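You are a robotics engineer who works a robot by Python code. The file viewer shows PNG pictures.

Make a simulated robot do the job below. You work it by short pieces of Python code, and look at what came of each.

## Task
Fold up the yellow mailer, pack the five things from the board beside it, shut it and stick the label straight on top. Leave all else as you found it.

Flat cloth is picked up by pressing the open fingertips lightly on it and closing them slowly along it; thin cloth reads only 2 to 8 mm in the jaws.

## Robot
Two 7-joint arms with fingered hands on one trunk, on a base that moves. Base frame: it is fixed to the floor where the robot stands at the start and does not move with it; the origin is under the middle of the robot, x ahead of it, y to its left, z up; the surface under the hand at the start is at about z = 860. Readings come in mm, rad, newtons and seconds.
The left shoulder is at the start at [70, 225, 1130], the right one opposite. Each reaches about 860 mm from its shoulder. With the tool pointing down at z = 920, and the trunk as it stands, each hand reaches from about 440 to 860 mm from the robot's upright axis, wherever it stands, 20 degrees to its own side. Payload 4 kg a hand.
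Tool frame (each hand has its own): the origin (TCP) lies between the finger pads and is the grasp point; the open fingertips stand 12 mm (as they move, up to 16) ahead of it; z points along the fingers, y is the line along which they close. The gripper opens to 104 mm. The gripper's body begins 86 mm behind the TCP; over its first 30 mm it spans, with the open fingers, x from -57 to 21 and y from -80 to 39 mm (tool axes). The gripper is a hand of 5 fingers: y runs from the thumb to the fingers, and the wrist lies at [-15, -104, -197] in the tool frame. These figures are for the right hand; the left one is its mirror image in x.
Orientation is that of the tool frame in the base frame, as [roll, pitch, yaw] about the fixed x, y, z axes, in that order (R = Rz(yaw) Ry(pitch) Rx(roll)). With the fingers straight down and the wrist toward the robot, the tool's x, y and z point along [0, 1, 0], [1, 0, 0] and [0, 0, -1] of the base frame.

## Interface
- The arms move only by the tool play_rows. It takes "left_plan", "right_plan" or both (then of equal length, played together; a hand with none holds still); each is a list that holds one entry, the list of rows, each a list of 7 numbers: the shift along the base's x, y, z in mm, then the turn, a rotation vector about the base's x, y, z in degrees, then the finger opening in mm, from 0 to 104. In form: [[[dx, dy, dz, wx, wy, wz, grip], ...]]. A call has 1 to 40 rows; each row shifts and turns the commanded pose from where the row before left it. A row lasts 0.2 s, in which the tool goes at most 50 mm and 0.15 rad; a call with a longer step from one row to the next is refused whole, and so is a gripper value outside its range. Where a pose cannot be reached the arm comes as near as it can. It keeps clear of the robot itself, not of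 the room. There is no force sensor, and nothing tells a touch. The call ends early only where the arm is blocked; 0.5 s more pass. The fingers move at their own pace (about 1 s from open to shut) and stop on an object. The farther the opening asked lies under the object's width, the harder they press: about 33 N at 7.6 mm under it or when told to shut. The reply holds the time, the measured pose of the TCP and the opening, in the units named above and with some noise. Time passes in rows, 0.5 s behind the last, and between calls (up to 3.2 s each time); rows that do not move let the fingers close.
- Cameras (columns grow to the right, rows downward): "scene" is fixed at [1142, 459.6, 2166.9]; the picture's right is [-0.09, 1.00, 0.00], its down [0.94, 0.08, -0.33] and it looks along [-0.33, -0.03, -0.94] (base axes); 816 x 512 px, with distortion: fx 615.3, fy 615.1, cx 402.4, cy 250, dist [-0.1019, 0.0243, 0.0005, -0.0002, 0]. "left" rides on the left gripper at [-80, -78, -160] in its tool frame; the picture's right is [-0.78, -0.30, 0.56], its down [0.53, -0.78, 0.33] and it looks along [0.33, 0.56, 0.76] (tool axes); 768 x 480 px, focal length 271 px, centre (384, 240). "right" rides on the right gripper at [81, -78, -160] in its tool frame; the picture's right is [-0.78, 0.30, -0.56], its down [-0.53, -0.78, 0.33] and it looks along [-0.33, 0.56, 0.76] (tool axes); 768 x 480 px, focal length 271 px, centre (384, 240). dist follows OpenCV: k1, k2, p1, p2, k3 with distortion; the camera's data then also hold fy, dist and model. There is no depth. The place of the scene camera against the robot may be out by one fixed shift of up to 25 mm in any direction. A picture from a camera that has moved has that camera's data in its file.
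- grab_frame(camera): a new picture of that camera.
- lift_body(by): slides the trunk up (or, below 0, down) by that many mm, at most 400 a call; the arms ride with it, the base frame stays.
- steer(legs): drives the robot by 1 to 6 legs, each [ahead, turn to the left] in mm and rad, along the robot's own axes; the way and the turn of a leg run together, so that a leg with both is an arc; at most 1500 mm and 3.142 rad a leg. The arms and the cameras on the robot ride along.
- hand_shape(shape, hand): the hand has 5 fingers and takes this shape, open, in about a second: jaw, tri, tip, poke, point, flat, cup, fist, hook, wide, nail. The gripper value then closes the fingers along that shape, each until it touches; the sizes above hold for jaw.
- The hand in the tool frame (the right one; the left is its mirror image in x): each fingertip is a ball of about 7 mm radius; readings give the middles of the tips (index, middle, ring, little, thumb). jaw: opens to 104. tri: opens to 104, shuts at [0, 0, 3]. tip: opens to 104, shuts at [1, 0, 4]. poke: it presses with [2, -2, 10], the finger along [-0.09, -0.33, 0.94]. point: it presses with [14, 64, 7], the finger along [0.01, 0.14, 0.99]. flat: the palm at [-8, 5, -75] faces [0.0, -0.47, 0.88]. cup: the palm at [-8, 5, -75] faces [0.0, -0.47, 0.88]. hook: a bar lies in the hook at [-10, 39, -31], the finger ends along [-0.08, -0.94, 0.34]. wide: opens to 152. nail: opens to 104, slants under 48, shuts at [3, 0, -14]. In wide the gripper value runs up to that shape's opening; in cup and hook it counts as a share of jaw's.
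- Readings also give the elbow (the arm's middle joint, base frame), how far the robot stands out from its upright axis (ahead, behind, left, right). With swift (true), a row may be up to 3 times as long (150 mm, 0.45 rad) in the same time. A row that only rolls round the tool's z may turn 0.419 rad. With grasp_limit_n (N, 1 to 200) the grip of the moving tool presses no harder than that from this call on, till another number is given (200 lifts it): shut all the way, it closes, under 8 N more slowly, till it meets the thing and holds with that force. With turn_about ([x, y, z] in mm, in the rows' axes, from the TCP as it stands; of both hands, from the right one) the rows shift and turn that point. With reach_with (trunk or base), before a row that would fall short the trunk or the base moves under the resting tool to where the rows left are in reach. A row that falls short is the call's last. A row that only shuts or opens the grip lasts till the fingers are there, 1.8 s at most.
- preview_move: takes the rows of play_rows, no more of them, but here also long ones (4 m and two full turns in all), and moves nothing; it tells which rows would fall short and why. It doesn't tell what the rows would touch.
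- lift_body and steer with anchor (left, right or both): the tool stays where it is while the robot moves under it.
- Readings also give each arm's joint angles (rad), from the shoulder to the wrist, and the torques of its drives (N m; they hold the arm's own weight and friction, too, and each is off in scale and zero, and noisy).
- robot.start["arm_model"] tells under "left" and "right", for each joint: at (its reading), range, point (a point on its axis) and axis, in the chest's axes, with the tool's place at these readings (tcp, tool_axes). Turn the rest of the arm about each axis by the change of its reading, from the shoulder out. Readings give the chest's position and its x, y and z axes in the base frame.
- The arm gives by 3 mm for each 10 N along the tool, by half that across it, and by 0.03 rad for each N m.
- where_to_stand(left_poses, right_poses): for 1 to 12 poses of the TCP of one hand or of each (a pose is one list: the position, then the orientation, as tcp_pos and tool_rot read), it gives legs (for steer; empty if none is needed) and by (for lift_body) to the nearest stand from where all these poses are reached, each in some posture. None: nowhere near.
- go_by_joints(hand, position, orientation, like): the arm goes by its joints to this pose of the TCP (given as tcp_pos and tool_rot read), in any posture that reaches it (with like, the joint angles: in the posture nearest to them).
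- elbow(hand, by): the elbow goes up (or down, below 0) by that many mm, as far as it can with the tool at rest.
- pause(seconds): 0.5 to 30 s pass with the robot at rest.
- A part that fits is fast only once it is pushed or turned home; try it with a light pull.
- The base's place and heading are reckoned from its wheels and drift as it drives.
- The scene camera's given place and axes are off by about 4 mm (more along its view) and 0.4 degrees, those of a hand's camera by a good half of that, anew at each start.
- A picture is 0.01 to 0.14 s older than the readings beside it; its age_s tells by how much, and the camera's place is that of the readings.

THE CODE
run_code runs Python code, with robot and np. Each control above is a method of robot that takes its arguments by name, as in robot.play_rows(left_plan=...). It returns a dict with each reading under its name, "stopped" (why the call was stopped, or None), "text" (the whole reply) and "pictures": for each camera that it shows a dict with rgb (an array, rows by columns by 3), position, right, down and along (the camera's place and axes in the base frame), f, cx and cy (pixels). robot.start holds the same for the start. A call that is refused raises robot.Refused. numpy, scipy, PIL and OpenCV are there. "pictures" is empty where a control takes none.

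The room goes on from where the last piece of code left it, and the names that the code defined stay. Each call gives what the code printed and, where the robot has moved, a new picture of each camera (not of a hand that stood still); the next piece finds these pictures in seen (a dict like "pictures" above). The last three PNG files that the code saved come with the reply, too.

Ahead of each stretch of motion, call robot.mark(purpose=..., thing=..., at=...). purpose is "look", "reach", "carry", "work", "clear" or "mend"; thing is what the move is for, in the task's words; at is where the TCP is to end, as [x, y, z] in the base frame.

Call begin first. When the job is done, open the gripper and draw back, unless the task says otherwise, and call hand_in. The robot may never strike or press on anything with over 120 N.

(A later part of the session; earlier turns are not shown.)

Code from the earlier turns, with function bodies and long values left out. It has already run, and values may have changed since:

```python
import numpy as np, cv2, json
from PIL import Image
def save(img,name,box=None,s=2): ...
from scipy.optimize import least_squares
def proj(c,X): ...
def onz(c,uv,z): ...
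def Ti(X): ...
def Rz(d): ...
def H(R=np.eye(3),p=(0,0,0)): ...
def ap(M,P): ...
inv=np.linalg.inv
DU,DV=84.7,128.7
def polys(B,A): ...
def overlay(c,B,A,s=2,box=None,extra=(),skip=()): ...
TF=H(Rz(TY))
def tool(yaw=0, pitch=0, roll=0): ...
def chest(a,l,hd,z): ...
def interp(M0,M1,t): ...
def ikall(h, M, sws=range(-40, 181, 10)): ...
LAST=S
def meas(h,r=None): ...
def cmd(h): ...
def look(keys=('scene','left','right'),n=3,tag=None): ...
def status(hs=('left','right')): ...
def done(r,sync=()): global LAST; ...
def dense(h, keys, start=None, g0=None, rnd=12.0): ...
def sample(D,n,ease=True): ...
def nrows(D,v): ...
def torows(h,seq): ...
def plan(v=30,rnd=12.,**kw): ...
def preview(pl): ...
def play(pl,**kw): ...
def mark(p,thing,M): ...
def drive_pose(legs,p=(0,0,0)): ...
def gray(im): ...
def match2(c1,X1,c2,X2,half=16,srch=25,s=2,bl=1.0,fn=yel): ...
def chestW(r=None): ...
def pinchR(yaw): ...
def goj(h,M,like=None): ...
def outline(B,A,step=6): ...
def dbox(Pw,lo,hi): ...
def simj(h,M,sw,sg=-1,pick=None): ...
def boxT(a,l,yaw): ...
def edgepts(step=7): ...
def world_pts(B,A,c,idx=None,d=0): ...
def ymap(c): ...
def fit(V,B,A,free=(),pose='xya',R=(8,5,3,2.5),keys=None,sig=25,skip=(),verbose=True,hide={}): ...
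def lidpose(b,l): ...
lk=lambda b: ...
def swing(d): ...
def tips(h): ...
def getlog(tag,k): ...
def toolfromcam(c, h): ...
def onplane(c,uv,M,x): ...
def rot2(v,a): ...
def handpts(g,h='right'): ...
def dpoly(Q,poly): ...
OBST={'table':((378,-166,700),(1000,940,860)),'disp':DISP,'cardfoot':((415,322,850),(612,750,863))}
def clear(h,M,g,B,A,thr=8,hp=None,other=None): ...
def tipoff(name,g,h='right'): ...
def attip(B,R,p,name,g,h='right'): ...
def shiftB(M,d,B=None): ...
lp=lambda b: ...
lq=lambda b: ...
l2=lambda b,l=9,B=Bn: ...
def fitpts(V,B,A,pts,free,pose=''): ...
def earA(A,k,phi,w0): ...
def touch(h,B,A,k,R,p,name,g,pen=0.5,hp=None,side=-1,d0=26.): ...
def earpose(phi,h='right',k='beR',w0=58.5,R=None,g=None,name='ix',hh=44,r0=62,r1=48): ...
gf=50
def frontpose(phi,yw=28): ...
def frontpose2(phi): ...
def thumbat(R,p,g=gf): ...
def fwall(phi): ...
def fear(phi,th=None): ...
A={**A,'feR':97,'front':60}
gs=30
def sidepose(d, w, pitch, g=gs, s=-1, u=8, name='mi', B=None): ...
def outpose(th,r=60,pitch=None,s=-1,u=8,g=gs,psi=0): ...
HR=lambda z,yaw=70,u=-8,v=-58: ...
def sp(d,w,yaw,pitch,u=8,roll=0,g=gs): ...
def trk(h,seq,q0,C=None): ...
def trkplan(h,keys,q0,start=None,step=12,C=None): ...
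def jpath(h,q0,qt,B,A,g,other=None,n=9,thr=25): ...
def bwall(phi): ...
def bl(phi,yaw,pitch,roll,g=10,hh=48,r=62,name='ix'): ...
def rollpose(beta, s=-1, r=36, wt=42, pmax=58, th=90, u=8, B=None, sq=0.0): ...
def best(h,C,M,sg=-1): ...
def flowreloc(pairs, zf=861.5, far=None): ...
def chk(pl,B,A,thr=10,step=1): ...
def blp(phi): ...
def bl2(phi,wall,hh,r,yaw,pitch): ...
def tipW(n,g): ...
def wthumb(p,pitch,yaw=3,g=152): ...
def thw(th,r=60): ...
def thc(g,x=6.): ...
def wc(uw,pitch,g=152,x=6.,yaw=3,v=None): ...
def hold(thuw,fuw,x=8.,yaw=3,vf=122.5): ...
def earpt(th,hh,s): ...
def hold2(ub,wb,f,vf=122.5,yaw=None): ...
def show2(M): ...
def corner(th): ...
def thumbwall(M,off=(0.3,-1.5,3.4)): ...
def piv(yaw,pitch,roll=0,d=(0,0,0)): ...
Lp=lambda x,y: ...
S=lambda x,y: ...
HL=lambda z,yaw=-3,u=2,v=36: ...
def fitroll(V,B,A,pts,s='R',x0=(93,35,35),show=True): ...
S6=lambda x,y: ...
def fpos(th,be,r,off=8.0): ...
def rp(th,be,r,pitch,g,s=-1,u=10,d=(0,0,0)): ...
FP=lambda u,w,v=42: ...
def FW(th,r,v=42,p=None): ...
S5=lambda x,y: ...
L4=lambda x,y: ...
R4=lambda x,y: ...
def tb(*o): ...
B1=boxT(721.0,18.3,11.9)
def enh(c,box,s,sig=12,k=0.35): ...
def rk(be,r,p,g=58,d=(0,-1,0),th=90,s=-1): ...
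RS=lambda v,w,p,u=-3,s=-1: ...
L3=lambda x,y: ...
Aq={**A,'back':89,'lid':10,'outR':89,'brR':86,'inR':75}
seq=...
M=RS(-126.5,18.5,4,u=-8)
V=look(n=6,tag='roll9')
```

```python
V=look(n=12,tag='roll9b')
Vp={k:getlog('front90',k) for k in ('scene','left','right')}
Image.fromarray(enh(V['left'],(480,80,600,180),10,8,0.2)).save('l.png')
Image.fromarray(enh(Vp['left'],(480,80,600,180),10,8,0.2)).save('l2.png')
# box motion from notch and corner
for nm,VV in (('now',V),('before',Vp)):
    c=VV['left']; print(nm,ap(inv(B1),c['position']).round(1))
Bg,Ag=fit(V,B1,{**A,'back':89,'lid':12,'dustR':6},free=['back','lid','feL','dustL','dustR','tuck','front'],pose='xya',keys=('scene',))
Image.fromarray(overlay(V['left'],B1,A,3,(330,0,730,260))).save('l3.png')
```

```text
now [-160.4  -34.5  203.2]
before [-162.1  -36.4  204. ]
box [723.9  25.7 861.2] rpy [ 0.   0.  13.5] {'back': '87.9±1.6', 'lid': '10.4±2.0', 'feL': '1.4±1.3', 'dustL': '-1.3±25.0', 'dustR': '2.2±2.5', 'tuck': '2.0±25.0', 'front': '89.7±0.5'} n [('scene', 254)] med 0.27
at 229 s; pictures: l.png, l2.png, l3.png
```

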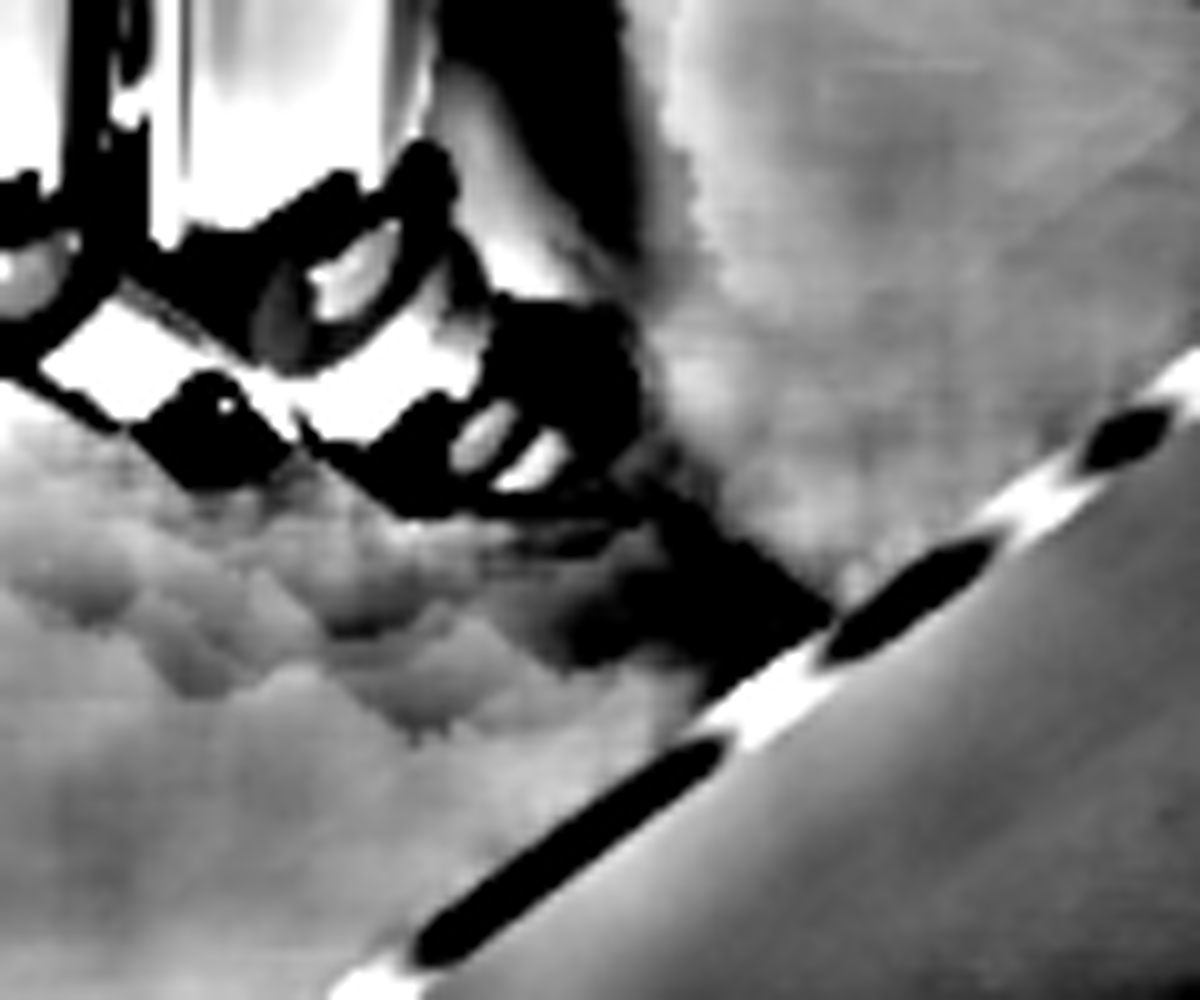

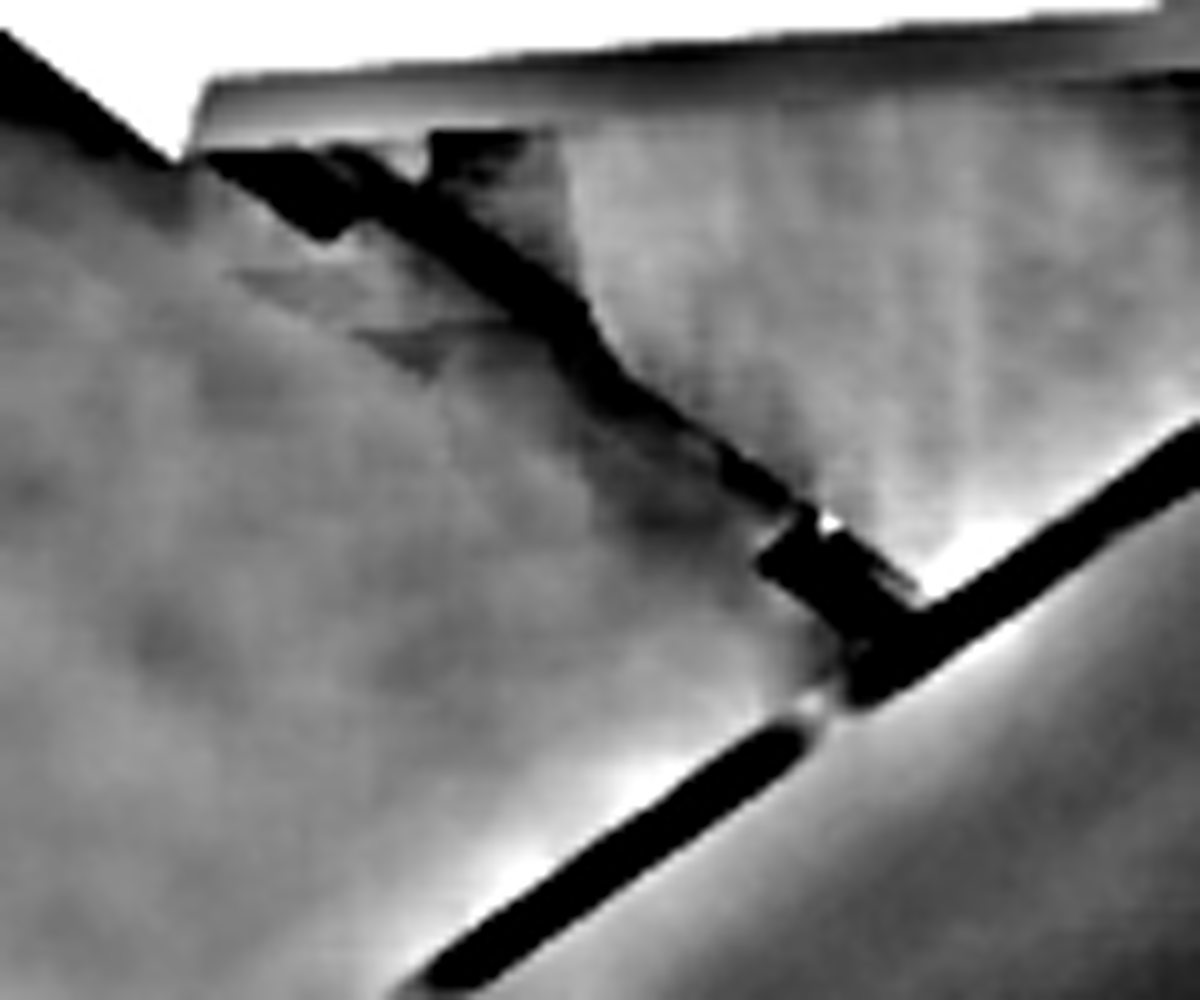

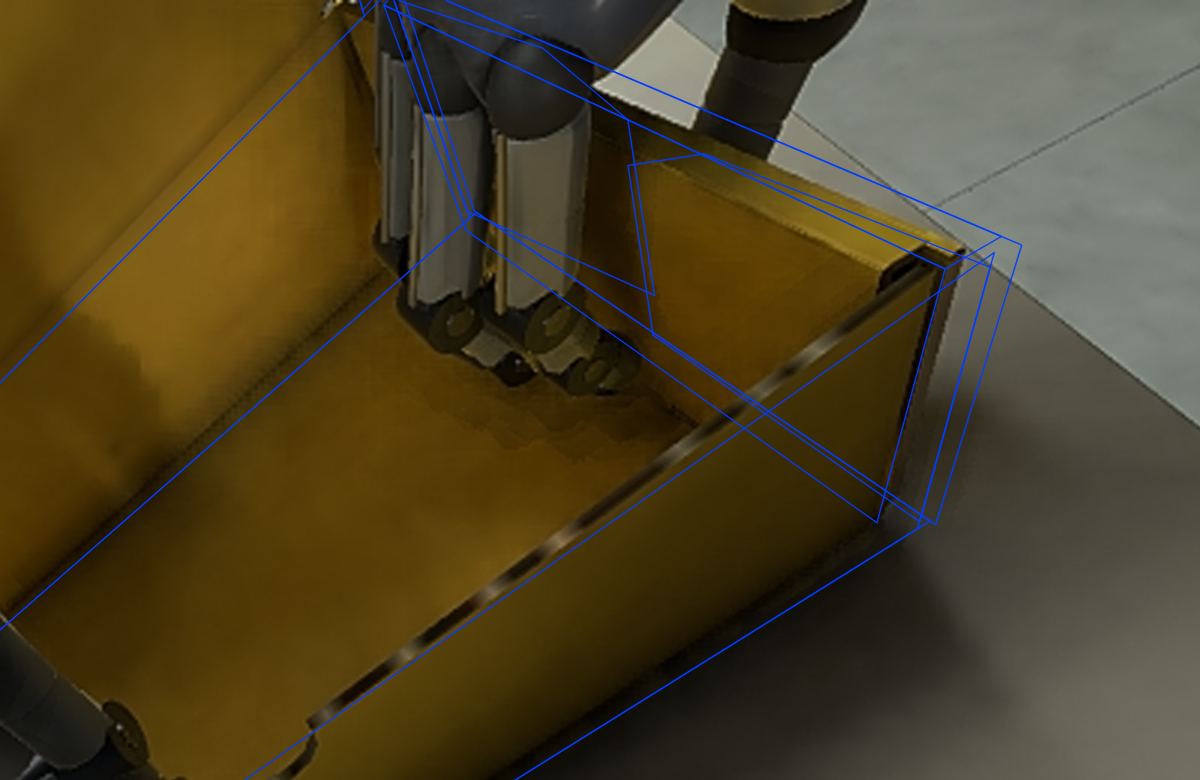

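```python
V5={k:getlog('roll7b',k) for k in ('scene','left','right')}
# 3D points in the box frame, from the earlier picture (box at B1)
def onu(c,px,u,B): 
    o=ap(inv(B),c['position']); d=inv(B)[:3,:3]@(onz(c,px,800)-c['position']); return o+d*(u-o[0])/d[0]
P3=[onu(V5['left'],L3(317,723),-85.5,B1),onu(V5['left'],L3(957,275),-85.5,B1),onu(V5['left'],L3(897,527),-86,B1),ap(inv(B1),onz(V5['left'],L3(20,606),862.5))]
print(np.round(P3,1))
px=[L3(310,722),L3(930,265),L3(885,515)]
def f(x):
    Bm=B1@H(Rz(x[2]),(x[0],x[1],0)); return np.concatenate([proj(V['left'],ap(Bm,p))-np.array(q) for p,q in zip(P3,px)])
so=least_squares(f,[0,0,0]); print(so.x.round(1),so.fun.round(1)); Bn=B1@H(Rz(so.x[2]),(so.x[0],so.x[1],0)); print(Ti(Bn[:3,3]).round(1))
L10=lambda x,y:(480+(x+0.5)/10-0.5,80+(y+0.5)/10-0.5)
for p in ((835,615),(745,545),(690,505)): print([ap(inv(Bn),onz(V['left'],L10(*p),z)).round(1) for z in (862.5,865)])
print('slot corners',[ap(inv(B1),onz(Vp['left'],L10(*p),862.5)).round(1) for p in ((757,565),(810,520),(328,240),(370,212))])
print('tips',ap(inv(Bn),np.array(tips('right'))).round(1))
save(np.clip(V['left']['rgb'].astype(float)*2.5,0,255).astype(np.uint8),'l.png',box=(510,100,590,160),s=14)
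```

```text
[[ -85.5  -13.9   74.6]
 [ -85.5 -125.1   73.5]
 [ -86.  -124.9    5.6]
 [  83.3   77.9    1.3]]
[2.3 5.3 1.4] [ 1.5 -0.9  0.3  0.7 -1.3  0.5]
[722.2  24.  861.2]
[array([ -38.8, -121.6,    1.3]), array([ -40.4, -120.5,    3.8])]
[array([ -29. , -122. ,    1.3]), array([ -30.7, -121. ,    3.8])]
[array([ -22.9, -122.2,    1.3]), array([ -24.7, -121.1,    3.8])]
slot corners [array([ -27.6, -120.8,    1.3]), array([ -27.2, -125.4,    1.3]), array([  26.7, -121.4,    1.3]), array([  26.2, -125.1,    1.3])]
tips [[ -17.4 -115.9   15.8]
 [  -0.1 -114.7   15.5]
 [  16.1 -114.4   18.7]
 [  31.4 -112.2   30.8]
 [ -11.3 -133.7   17. ]]
at 229 s; pictures: l.png
```

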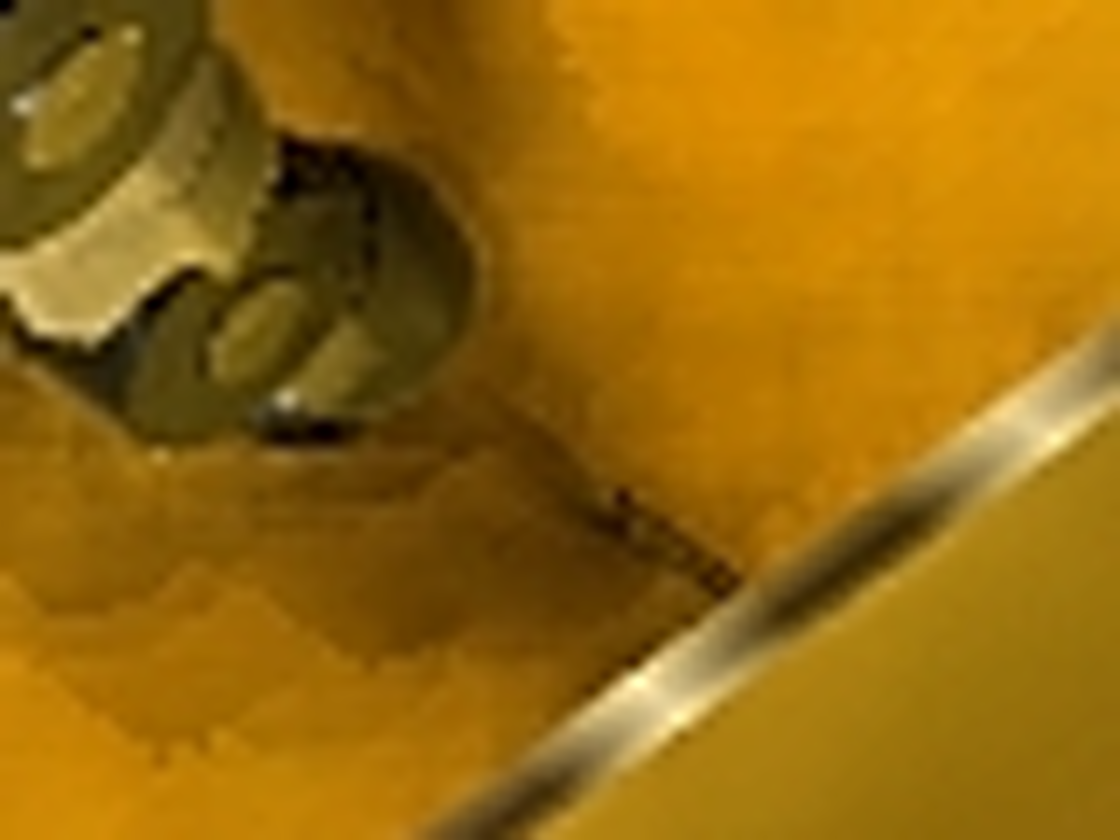

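```python
print(LAST['text'][-900:]); print([k for k in LAST.keys()])
M=cmd('right')
M2=shiftB(M,(0,0,-6),B1)
mark('work','yellow mailer: press the right wall down so the tabs seat',M2)
play({'right':[(shiftB(M,(0,0,-3),B1),0),(M2,0),(M2,0)]}); status(); print(LAST['text'][:120])
M3=shiftB(M,(1,5,1),B1)
play({'right':[(shiftB(M,(0,2,-2),B1),26),(M3,44),(M3,44)]}); status()
V=look(n=8,tag='roll10')
save(V['left']['rgb'],'l.png',box=(330,0,730,260),s=3)
save(np.clip(V['left']['rgb'].astype(float)*2.5,0,255).astype(np.uint8),'l2.png',box=(510,100,590,160),s=12)
print('tips',ap(inv(Bn),np.array(tips('right'))).round(1))
```

```text
left_joint angles: [0.885, 0.801, -0.721, 1.808, 0.859, -1.379, 0.489]
left_joint torques: [13.33, -0.3, 5.79, 5.34, 0.93, 1.37, 0.42]
left_elbow: [187.8, 209.5, 994.0]
right_tcp_pos: [728.4, 153.8, 877.6]
right_tool_rot: [3.071, 0.003, -2.584]
right_grip_width: 18.4
right_shape: jaw
right_fingertips: [[6.1, 17.6, 1.8], [-11.1, 19.2, 2.3], [-27.3, 20.1, -0.8], [-42.6, 23.5, -12.6], [-0.4, 0.1, -0.6]]
right_joint angles: [1.288, 0.122, -1.18, 0.902, 1.627, -1.134, -0.812]
right_joint torques: [20.89, -7.04, 9.31, 4.09, 2.04, 1.38, 0.2]
right_elbow: [734.3, -241.8, 1046.6]
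right joints allow a turn about the tool's z of: [2.443, -0.349]
trunk travel left (down, up): [-626.0, 314.0]
robot x, y, heading: [276.5, -303.9, 0.707]
stands out: [703.0, 270.0, 534.0, 327.0]
chest position: [278.5, -302.9, 1131.4]
chest axes: [[0.7618, 0.6478, 0.0], [-0.6478, 0.7618, 0.0002], [0.0001, -0.0002, 1.0]]
['stopped', 'text', 't', 'left_tcp_pos', 'left_tool_rot', 'left_grip_width', 'left_shape', 'left_fingertips', 'left_joint angles', 'left_joint torques', 'left_elbow', 'right_tcp_pos', 'right_tool_rot', 'right_grip_width', 'right_shape', 'right_fingertips', 'right_joint angles', 'right_joint torques', 'right_elbow', "right joints allow a turn about the tool's z of", 'trunk travel left (down, up)', 'robot x, y, heading', 'stands out', 'chest position', 'chest axes', 'pictures']
t 229.7 stopped None
left T [636.7  43.3 905.1] err [-0.7  1.4  4.4] rot err [-0.  -0.4  0.4] grip 0.0 q [ 0.88  0.8  -0.72  1.81  0.86 -1.38  0.49] elbow [253. 128. 994.]
right T [ 742.5 -107.9  875.1] err [3.3 0.3 1.4] rot err [ 0.3 -0.2  0.2] grip 18.0 q [ 1.28  0.12 -1.18  0.89  1.63 -1.13 -0.83] elbow [ 612. -479. 1047.]
t: 229.7
left_tcp_pos: [577.8, 261.0, 905.1]
left_tool_rot: [3.135, 0.004, 2.067]
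left_grip_width: 0.0
left_shape: wide

t 231.4 stopped None
left T [637.1  41.6 905.1] err [ 0.3 -0.1  4.4] rot err [-0.1 -0.6  0.4] grip 0.0 q [ 0.88  0.8  -0.72  1.81  0.86 -1.38  0.49] elbow [254. 130. 992.]
right T [ 738.5 -100.6  880.1] err [-1.1  1.2 -0.6] rot err [ 0.3 -0.   0.2] grip 44.8 q [ 1.3   0.1  -1.17  0.88  1.62 -1.14 -0.82] elbow [ 611. -475. 1049.]
tips [[ -17.5  -96.5   16.6]
 [  -0.7  -96.    16.9]
 [  15.9  -96.4   21.2]
 [  31.1  -94.9   33.6]
 [ -13.  -155.    14.1]]
at 231 s; pictures: scene, right, l.png, l2.png
```

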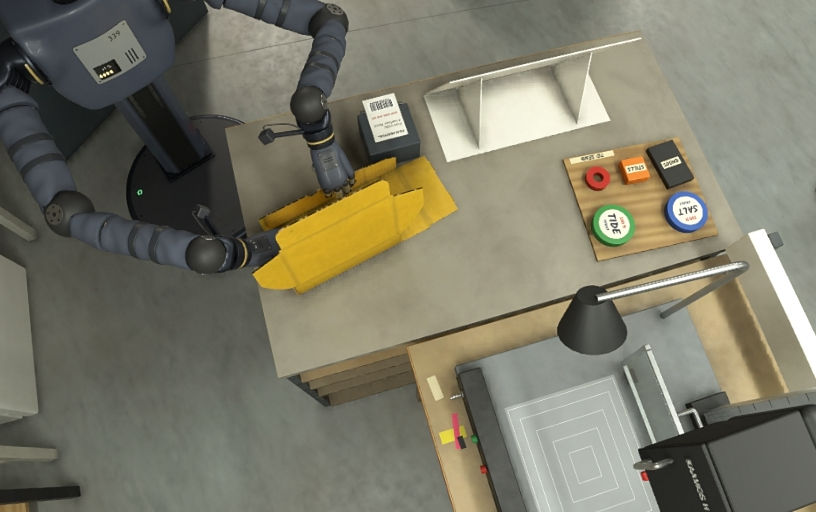

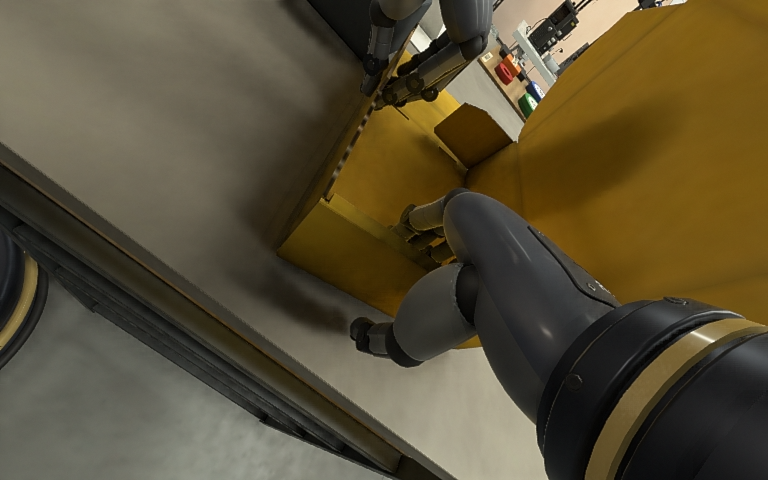

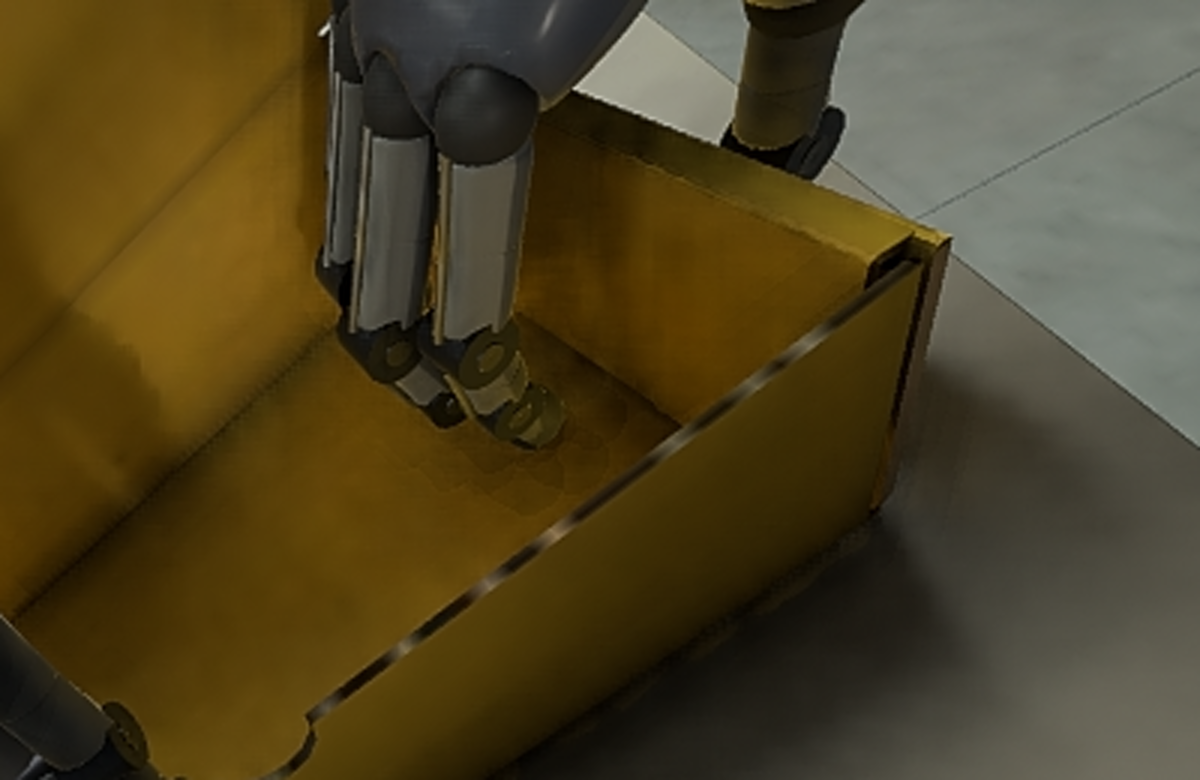

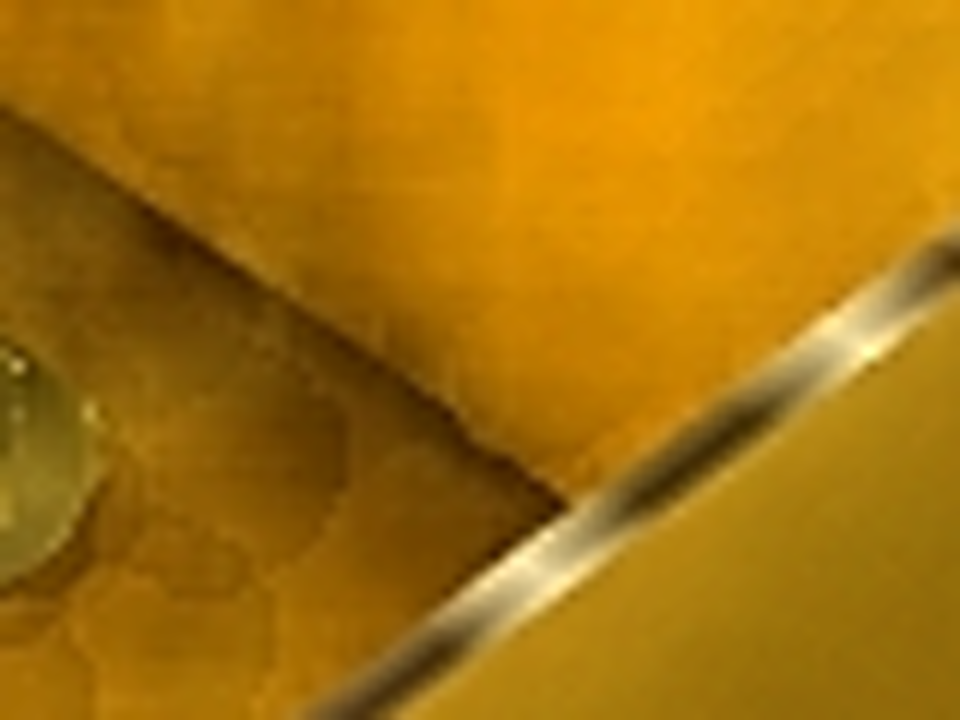

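```python
A.update(back=89,lid=10,front=91,feR=90,beR=90,outR=90,brR=90,inR=90,feL=2,dustR=2)
Bg,Ag=fit(V,Bn,A,free=['back','lid','feL','dustR','front'],pose='xya',keys=('scene',))
B1=boxT(722.5,22.5,13.3)
GL=inv(B1)@meas('left'); print(GL.round(2))
def dispclear(B,A):
    best=(1e9,'')
    lo,hi=np.array(OBST['disp'][0]),np.array(OBST['disp'][1])
    for k,p in polys(B,A).items():
        Q=np.vstack([np.linspace(p[i],p[(i+1)%len(p)],15) for i in range(len(p))]); Q=ap(inv(TF),Q)
        d=np.linalg.norm(np.maximum(np.maximum(lo-Q,Q-hi),0),axis=1).min()
        if d<best[0]: best=(round(d,1),k)
    return best
path=[(722.5,22.5,13.3),(775,10,17),(820,-30,35),(815,-55,58),(740,-55,80),(600,-40,90)]
Bs=[boxT(*p) for p in path]
for i in range(len(Bs)-1):
    print([dispclear(interp(Bs[i],Bs[i+1],t),A) for t in (0,.25,.5,.75)])
print(dispclear(Bs[-1],A))
Q,E=trkplan('left',[(b@GL,0) for b in Bs[1:]],LAST['left_joint angles'])
print(np.c_[Q,E].round(2)[::max(1,len(Q)//10)]); print(Q[-1].round(2),E[-1])
```

```text
box [725.5  23.9 861.2] rpy [ 0.  0. 14.] {'back': '85.8±1.5', 'lid': '10.6±1.9', 'feL': '1.1±1.3', 'dustR': '4.2±2.6', 'front': '89.6±0.5'} n [('scene', 252)] med 0.28
[[  0.08   1.     0.01 -78.67]
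 [  1.    -0.08  -0.01  38.21]
 [ -0.01   0.01  -1.    43.9 ]
 [  0.     0.     0.     1.  ]]
[(np.float64(2.0), 'inL'), (np.float64(9.4), 'inL'), (np.float64(17.3), 'inL'), (np.float64(26.4), 'inL')]
[(np.float64(35.5), 'inL'), (np.float64(27.9), 'inL'), (np.float64(21.4), 'inL'), (np.float64(16.1), 'inL')]
[(np.float64(12.1), 'inL'), (np.float64(8.4), 'inL'), (np.float64(16.5), 'inL'), (np.float64(20.9), 'inL')]
[(np.float64(20.6), 'inL'), (np.float64(0.0), 'inL'), (np.float64(20.7), 'inL'), (np.float64(44.0), 'inL')]
[(np.float64(68.7), 'inL'), (np.float64(78.1), 'inL'), (np.float64(85.2), 'outL'), (np.float64(90.7), 'outL')]
(np.float64(95.0), 'outL')
[[ 0.9   0.76 -0.74  1.77  0.83 -1.39  0.5   0.  ]
 [ 0.96  0.65 -0.78  1.68  0.76 -1.41  0.55  0.  ]
 [ 1.    0.54 -0.82  1.63  0.64 -1.48  0.69  0.  ]
 [ 1.04  0.43 -0.87  1.57  0.52 -1.56  0.86  0.  ]
 [ 1.06  0.32 -0.9   1.52  0.42 -1.66  1.01  0.  ]
 [ 1.08  0.23 -0.93  1.47  0.34 -1.77  1.17  0.  ]
 [ 1.09  0.14 -0.94  1.41  0.27 -1.87  1.31  0.  ]
 [ 1.2   0.17 -1.13  1.43  0.45 -1.96  1.6   0.  ]
 [ 1.4   0.21 -1.43  1.46  0.79 -1.96  1.97  0.  ]
 [ 1.51  0.23 -1.58  1.55  0.99 -1.96  2.2   0.  ]
 [ 1.58  0.29 -1.67  1.68  1.12 -1.96  2.37  0.  ]
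 [ 1.64  0.33 -1.74  1.82  1.22 -1.96  2.52  0.  ]
 [ 1.68  0.36 -1.79  1.94  1.31 -1.96  2.66  0.  ]]
[ 1.68  0.36 -1.79  1.94  1.31 -1.96  2.66] 0.0001391596250515916
at 231 s; pictures: none, as the robot has not moved
```

```python
print(gs,gf)
def lposes(B):
    P=lambda d,w,p,g=50,u=8: attip(B,tool(-90,p,0),(u,DV+d,w),'mi',g,'left')
    return {'ear0':B@H(tool(-20,15,0),(-105,180,50)),'ear90':B@H(tool(-80,15,0),(-45,145,50)),'ear170':B@H(tool(-105,15,0),(-62,72,50)),
      'out':P(175,30,65),'wedge':P(170,-14,78),'in':P(115,-10,78),'lift':P(70,30,78),'up':P(12,105,60),'roll':P(-35,85,45,58),'low':B@H(tool(-90,4,0),(-8,125,18))}
for stand in ((160,-388,20),(160,-388,40),(60,-424,20),(80,-400,35)):
  for bp in ((565,-45,78),(600,-45,78)):
    B=boxT(*bp); C=chest(*stand,1130); print(stand,bp)
    s=''
    for k,M in list(lposes(B).items())+[('HR',B@H(tool(20,0,0),(2,-50,6)))]:
        so=[x for x in ikall('right' if k=='HR' else 'left',inv(C)@M) if x[1][5]<0]
        s+=f" {k}:"+(f"{min(x[0] for x in so)}..{max(x[0] for x in so)}" if so else '-')
    print('   ',s)
    L=lposes(B); so=[x for x in ikall('left',inv(C)@L['ear0']) if x[1][5]<0 and abs(x[0]-50)<=10]
    if so:
        Q,E=trkplan('left',[(M,50) for M in list(L.values())[1:]],so[0][1],start=(L['ear0'],50),C=C)
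        print('    maxerr',E.max().round(3),'qmin',Q.min(0).round(2),'qmax',Q.max(0).round(2),'maxstep',abs(np.diff(Q,axis=0)).max().round(2))
```

```text
30 50
(160, -388, 20) (565, -45, 78)
     ear0:- ear90:- ear170:0..150 out:20..180 wedge:20..180 in:10..180 lift:0..160 up:-10..180 roll:-20..180 low:10..150 HR:10..140
(160, -388, 20) (600, -45, 78)
     ear0:- ear90:- ear170:0..140 out:10..180 wedge:10..180 in:-10..170 lift:0..150 up:-20..180 roll:-20..170 low:10..150 HR:10..130
(160, -388, 40) (565, -45, 78)
     ear0:- ear90:- ear170:-10..130 out:0..130 wedge:0..160 in:-20..150 lift:-20..140 up:-20..160 roll:-20..150 low:0..130 HR:-20..140
(160, -388, 40) (600, -45, 78)
     ear0:-20..160 ear90:-20..130 ear170:-10..130 out:-10..120 wedge:-10..110 in:-20..140 lift:-20..130 up:-20..150 roll:-20..140 low:-10..130 HR:-20..140
(60, -424, 20) (565, -45, 78)
     ear0:- ear90:-20..150 ear170:-10..130 out:-10..180 wedge:-10..170 in:-20..160 lift:-30..140 up:-30..170 roll:-30..150 low:0..150 HR:-
(60, -424, 20) (600, -45, 78)
     ear0:-10..150 ear90:-20..140 ear170:-20..140 out:-20..170 wedge:-20..160 in:-30..150 lift:-30..140 up:-30..160 roll:-30..150 low:-20..140 HR:-
(80, -400, 35) (565, -45, 78)
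     ear0:-10..170 ear90:-20..130 ear170:-20..130 out:-20..110 wedge:-20..150 in:-20..140 lift:-20..130 up:-20..150 roll:-20..140 low:-20..130 HR:-20..130
(80, -400, 35) (600, -45, 78)
     ear0:-10..170 ear90:-20..130 ear170:-10..140 out:-20..100 wedge:-30..150 in:-30..140 lift:-20..130 up:-20..120 roll:-20..140 low:-20..130 HR:-20..130
at 231 s; pictures: none, as the robot has not moved
```

```python
A.update(back=88,lid=9)
Rl=tool(65,12,0)
def lidp(lid,h=135,v=-72): return touch('right',B1,{**A,'lid':lid},'lid',Rl,(158.4+(h-74),v),'mi',20,side=1,d0=90,pen=0)
for lid in (9,0,-10,-22):
    M=lidp(lid); print(lid,ap(inv(B1),M[:3,3]).round(),clear('right',M,20,B1,{**A,'lid':lid},20,other=('left',meas('left'),0)))
WAIT=TF@H(tool(85,10,0),(700,-440,1060))
keys=[(B1@H(tool(90,4,0),(-10,-124,100)),44),(shiftB(lidp(9),(-12,-5,0),B1),20),(lidp(-8),20),(lidp(-22),20)]
keys2=[(shiftB(lidp(0),(-22,-5,5),B1),20),(B1@H(tool(70,10,0),(-30,-230,175)),30),(WAIT,44)]
pl=plan(v=30,right=keys); chk(pl,B1,A,thr=12); preview(pl)
Q,E=trkplan('right',keys+keys2,LAST['right_joint angles']); print(E.max(),Q[-1].round(2),Q.min(0).round(2),Q.max(0).round(2))
```

```text
9 [ 12. -84. 131.] lid:liP0 tuck:palm9 dustR:palm9
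0 [ 33. -84. 138.] lid:liP0 tuck:palm9 dustR:palm12
-10 [ 51. -84. 142.] lid:liT0 tuck:liP14 dustR:palm20
-22 [ 70. -84. 143.] lid:liT0
0  | r [ -12. -125.   32.] 
1  | r [ -11. -125.   53.] 
2  | r [ -11. -124.   80.] 
3  | r [  -9. -121.  101.] 
4  | r [  -7. -112.  110.] 
5  | r [  -4. -103.  118.] 
6  | r [ -1. -94. 126.] 
7  | r [ 12. -88. 133.] lid:liP-1 tuck:palm7 dustR:palm7
8  | r [ 37. -85. 139.] lid:palm-17 tuck:palm-12 dustR:palm-14
9  | r [ 58. -84. 142.] lid:palm-17 tuck:palm-16 dustR:palm-8
10  | r [ 70. -84. 143.] lid:palm-16 tuck:palm-13 dustR:palm-8
11 rows: every row is in reach
right fingertips at the last pose, as now bent (base frame): [[758.0, 269.0, 1007.0], [775.0, 271.0, 1007.0], [791.0, 274.0, 1011.0], [806.0, 276.0, 1023.0], [772.0, 213.0, 995.0]]
0.0006059014656769535 [ 1.28  1.19 -0.87  1.88  1.95 -1.27 -0.44] [ 1.28 -0.01 -1.2   0.7   1.4  -1.27 -0.8 ] [ 1.49  1.19 -0.87  1.88  1.95 -0.97 -0.14]
at 231 s; pictures: scene
```

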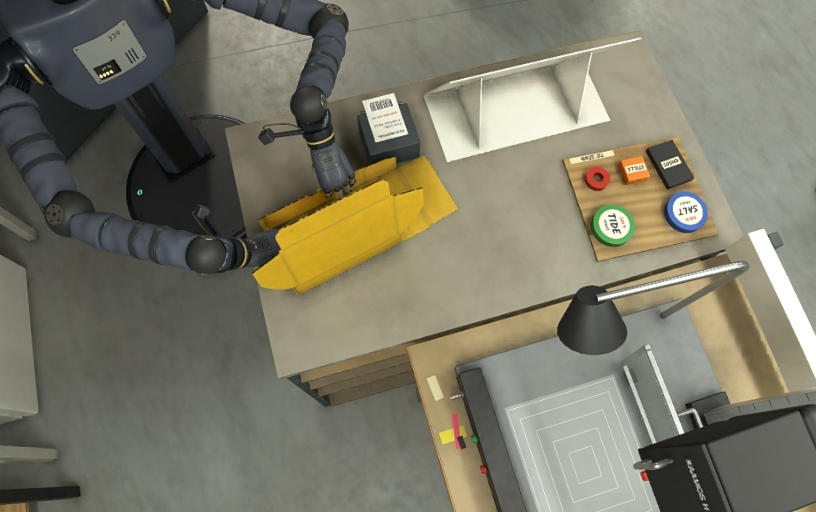

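```python
pl=plan(v=22,right=keys)
mark('work','yellow mailer: tip the lid back',keys[-1][0])
play(pl); status(('right',))
V1=look(('scene',),tag='lidpush')
mark('clear','yellow mailer',WAIT)
pl=plan(v=35,rnd=25,right=keys2); play(pl); status()
V=look(n=5,tag='lidback')
Bg,Ag=fit(V,B1,{**A,'lid':-8},free=['back','lid','feL','dustR','front','tuck'],pose='xya',keys=('scene',))
save(V1['scene']['rgb'],'s0.png',box=(200,120,480,330),s=3)
Image.fromarray(overlay(V['scene'],Bg,Ag,4,(200,120,480,330))).save('s.png')
save(V['left']['rgb'],'l.png',s=1.5)
```

```text
t 234.7 stopped None
right T [ 808.5  -42.  1005.5] err [-1.8  0.1  1.6] rot err [ 0.3 -0.1  0.4] grip 18.4 q [ 1.52 -0.06 -1.15  0.58  1.57 -0.98 -0.52] elbow [ 602. -422. 1125.]
t 238.2 stopped None
left T [638.7  41.  904.9] err [ 2.  -0.1  4.2] rot err [-0.1 -0.7  0.3] grip 0.0 q [ 0.9   0.8  -0.74  1.81  0.87 -1.37  0.5 ] elbow [250. 132. 992.]
right T [ 699.8 -438.  1060.3] err [-0.9  1.9  0.3] rot err [ 0.3  0.1 -0. ] grip 42.1 q [ 1.34  1.2  -0.94  1.88  1.97 -1.24 -0.45] elbow [ 539. -809. 1112.]
box [726.7  21.6 861.2] rpy [ 0.   0.  14.3] {'back': '85.0±1.4', 'lid': '-2.7±1.7', 'feL': '1.1±1.3', 'dustR': '3.4±2.1', 'front': '89.0±0.5', 'tuck': '2.0±25.0'} n [('scene', 312)] med 0.47
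at 238 s; pictures: scene, right, s0.png, s.png, l.png
```

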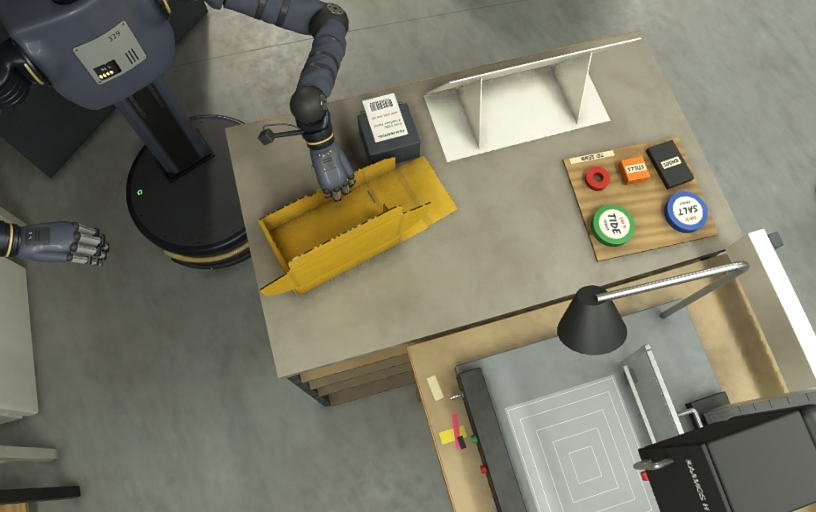

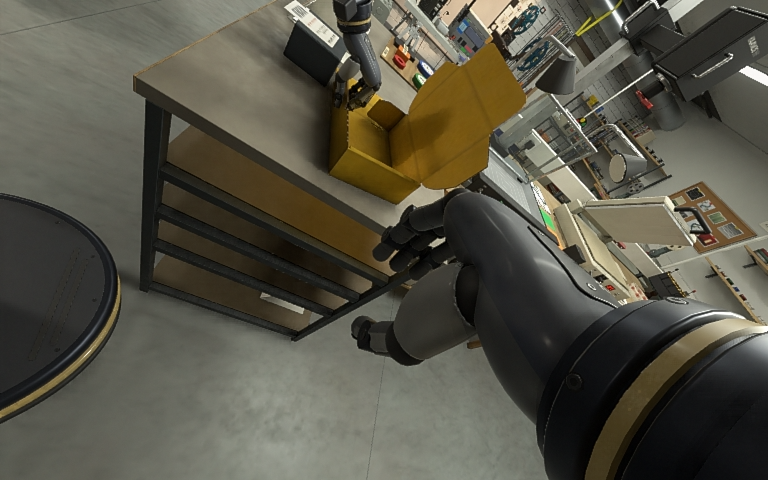

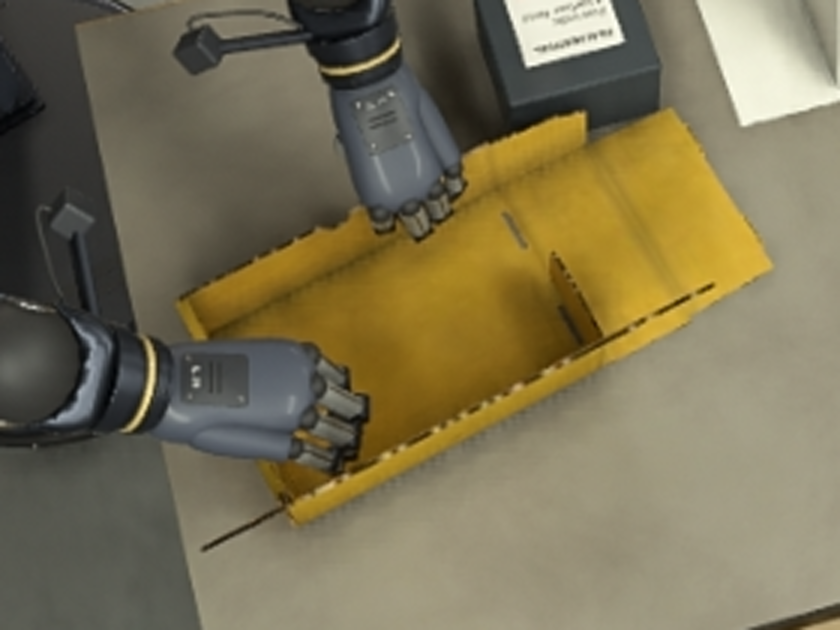

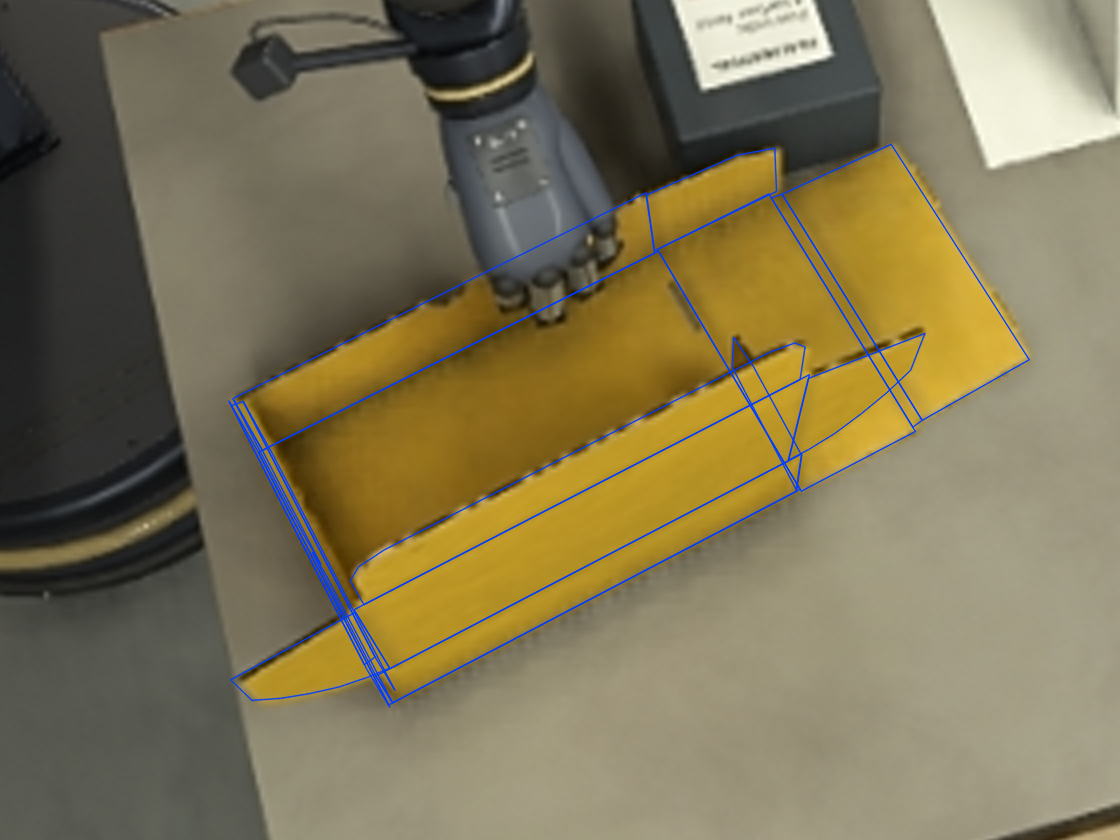

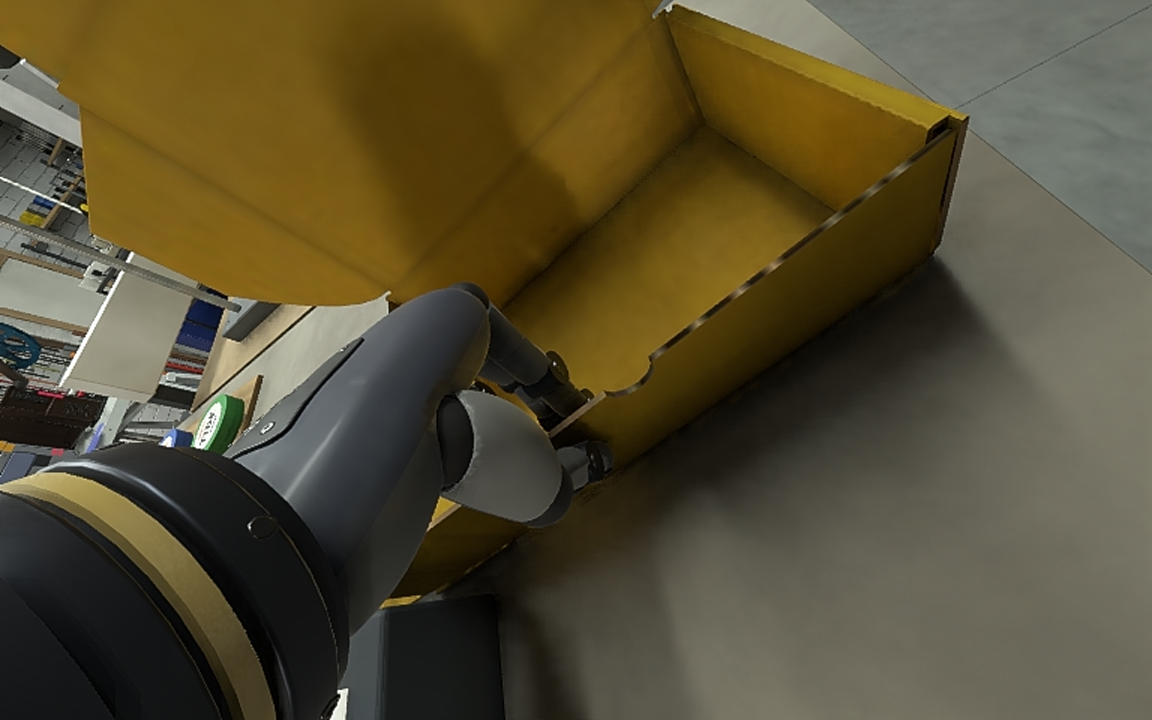

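```python
A.update(back=86,lid=-3,front=90)
B1=boxT(725.5,21.5,14.2)
Mm=meas('left'); Mc=cmd('left').copy(); Mc[2,3]=Mm[2,3]-0.3   # takes the press off
GL=inv(B1)@Mc
path=[(725.5,21.5,14.2),(785,18,17),(838,-22,35),(838,-58,56),(790,-68,73),(690,-58,78),(575,-40,78)]
Bs=[boxT(*p) for p in path]
keys=[(b@GL,0) for b in Bs]
pl=plan(v=22,rnd=30,left=keys)
print([dispclear(M@inv(GL),A)[0] for M,g in pl['left']])
preview(pl)
Q,E=trk('left',[M for M,g in pl['left']],LAST['left_joint angles']); print(Q[::4].round(2),Q[-1].round(2),E.max())
print([ (Ti(M[:3,3]).round()) for M,g in pl['left'][:4]])
```

```text
[np.float64(5.9), np.float64(15.8), np.float64(27.3), np.float64(34.6), np.float64(36.6), np.float64(34.4), np.float64(29.5), np.float64(21.9), np.float64(15.9), np.float64(28.8), np.float64(35.2), np.float64(33.9), np.float64(24.5), np.float64(16.6), np.float64(34.3), np.float64(46.4), np.float64(53.4), np.float64(57.0), np.float64(59.1), np.float64(63.3), np.float64(65.6), np.float64(65.1), np.float64(63.5), np.float64(64.7), np.float64(62.8), np.float64(61.9)]
26 rows: every row is in reach
left fingertips at the last pose, as now bent (base frame): [[525.0, 75.0, 903.0], [510.0, 73.0, 903.0], [492.0, 73.0, 905.0], [476.0, 74.0, 917.0], [519.0, 63.0, 904.0]]
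[[ 0.91  0.78 -0.75  1.77  0.85 -1.38  0.49]
 [ 1.03  0.56 -0.83  1.58  0.69 -1.44  0.63]
 [ 1.1   0.3  -0.91  1.43  0.44 -1.63  0.99]
 [ 1.12  0.1  -0.96  1.34  0.28 -1.88  1.35]
 [ 1.4   0.22 -1.44  1.51  0.81 -1.96  1.97]
 [ 1.56  0.37 -1.65  1.85  1.08 -1.96  2.31]
 [ 1.64  0.49 -1.75  2.16  1.18 -1.96  2.52]] [ 1.65  0.51 -1.76  2.2   1.19 -1.96  2.54] 0.002609302523135198
[array([645.,  40., 902.]), array([660.,  38., 903.]), array([678.,  32., 904.]), array([695.,  24., 905.])]
at 238 s; pictures: scene
```

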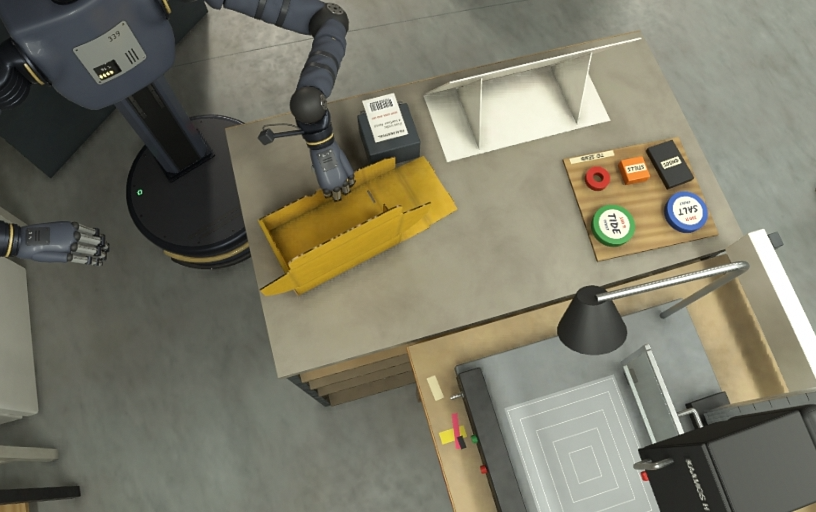

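```python
path=[(725.5,21.5,14.2),(790,18,17),(850,-26,35),(850,-64,55)]
Bs=[boxT(*p) for p in path]
pl=plan(v=20,rnd=30,left=[(b@GL,0) for b in Bs])
pl['left']=[(Bs[0]@GL,0)]+[(H(M[:3,:3],(M[0,3],M[1,3],Mc[2,3])),0) for M,g in pl['left']]
print([float(dispclear(M@inv(GL),A)[0]) for M,g in pl['left']])
mark('carry','yellow mailer: turn it so the left flap overhangs the near edge',boxT(575,-40,78)@GL)
play(pl); status(('left',))
V=look(n=4,tag='turn1')
Bg,Ag=fit(V,Bs[-1],A,free=['back','lid','feL','dustR'],pose='xya',keys=('scene',),R=(14,8,5,3))
Image.fromarray(overlay(V['scene'],Bg,Ag,4,(200,120,480,380))).save('s.png')
```

```text
[0.4, 5.4, 14.6, 25.7, 35.3, 41.6, 44.2, 44.0, 42.0, 38.2, 32.1, 28.2, 39.9, 49.5, 54.2, 56.0]
t 241.9 stopped None
left T [ 768.8 -108.5  905.1] err [-0.2 -2.1  0.5] rot err [ 0.3 -0.3  0.3] grip 0.0 q [ 1.14  0.09 -0.96  1.26  0.3  -1.76  1.25] elbow [ 429.  -31. 1004.]
box [854.7 -72.8 861.2] rpy [ 0.   0.  49.7] {'back': '79.2±0.4', 'lid': '-0.3±0.6', 'feL': '-0.1±1.1', 'dustR': '14.9±1.1'} n [('scene', 483)] med 0.42
at 242 s; pictures: scene, left, s.png
```

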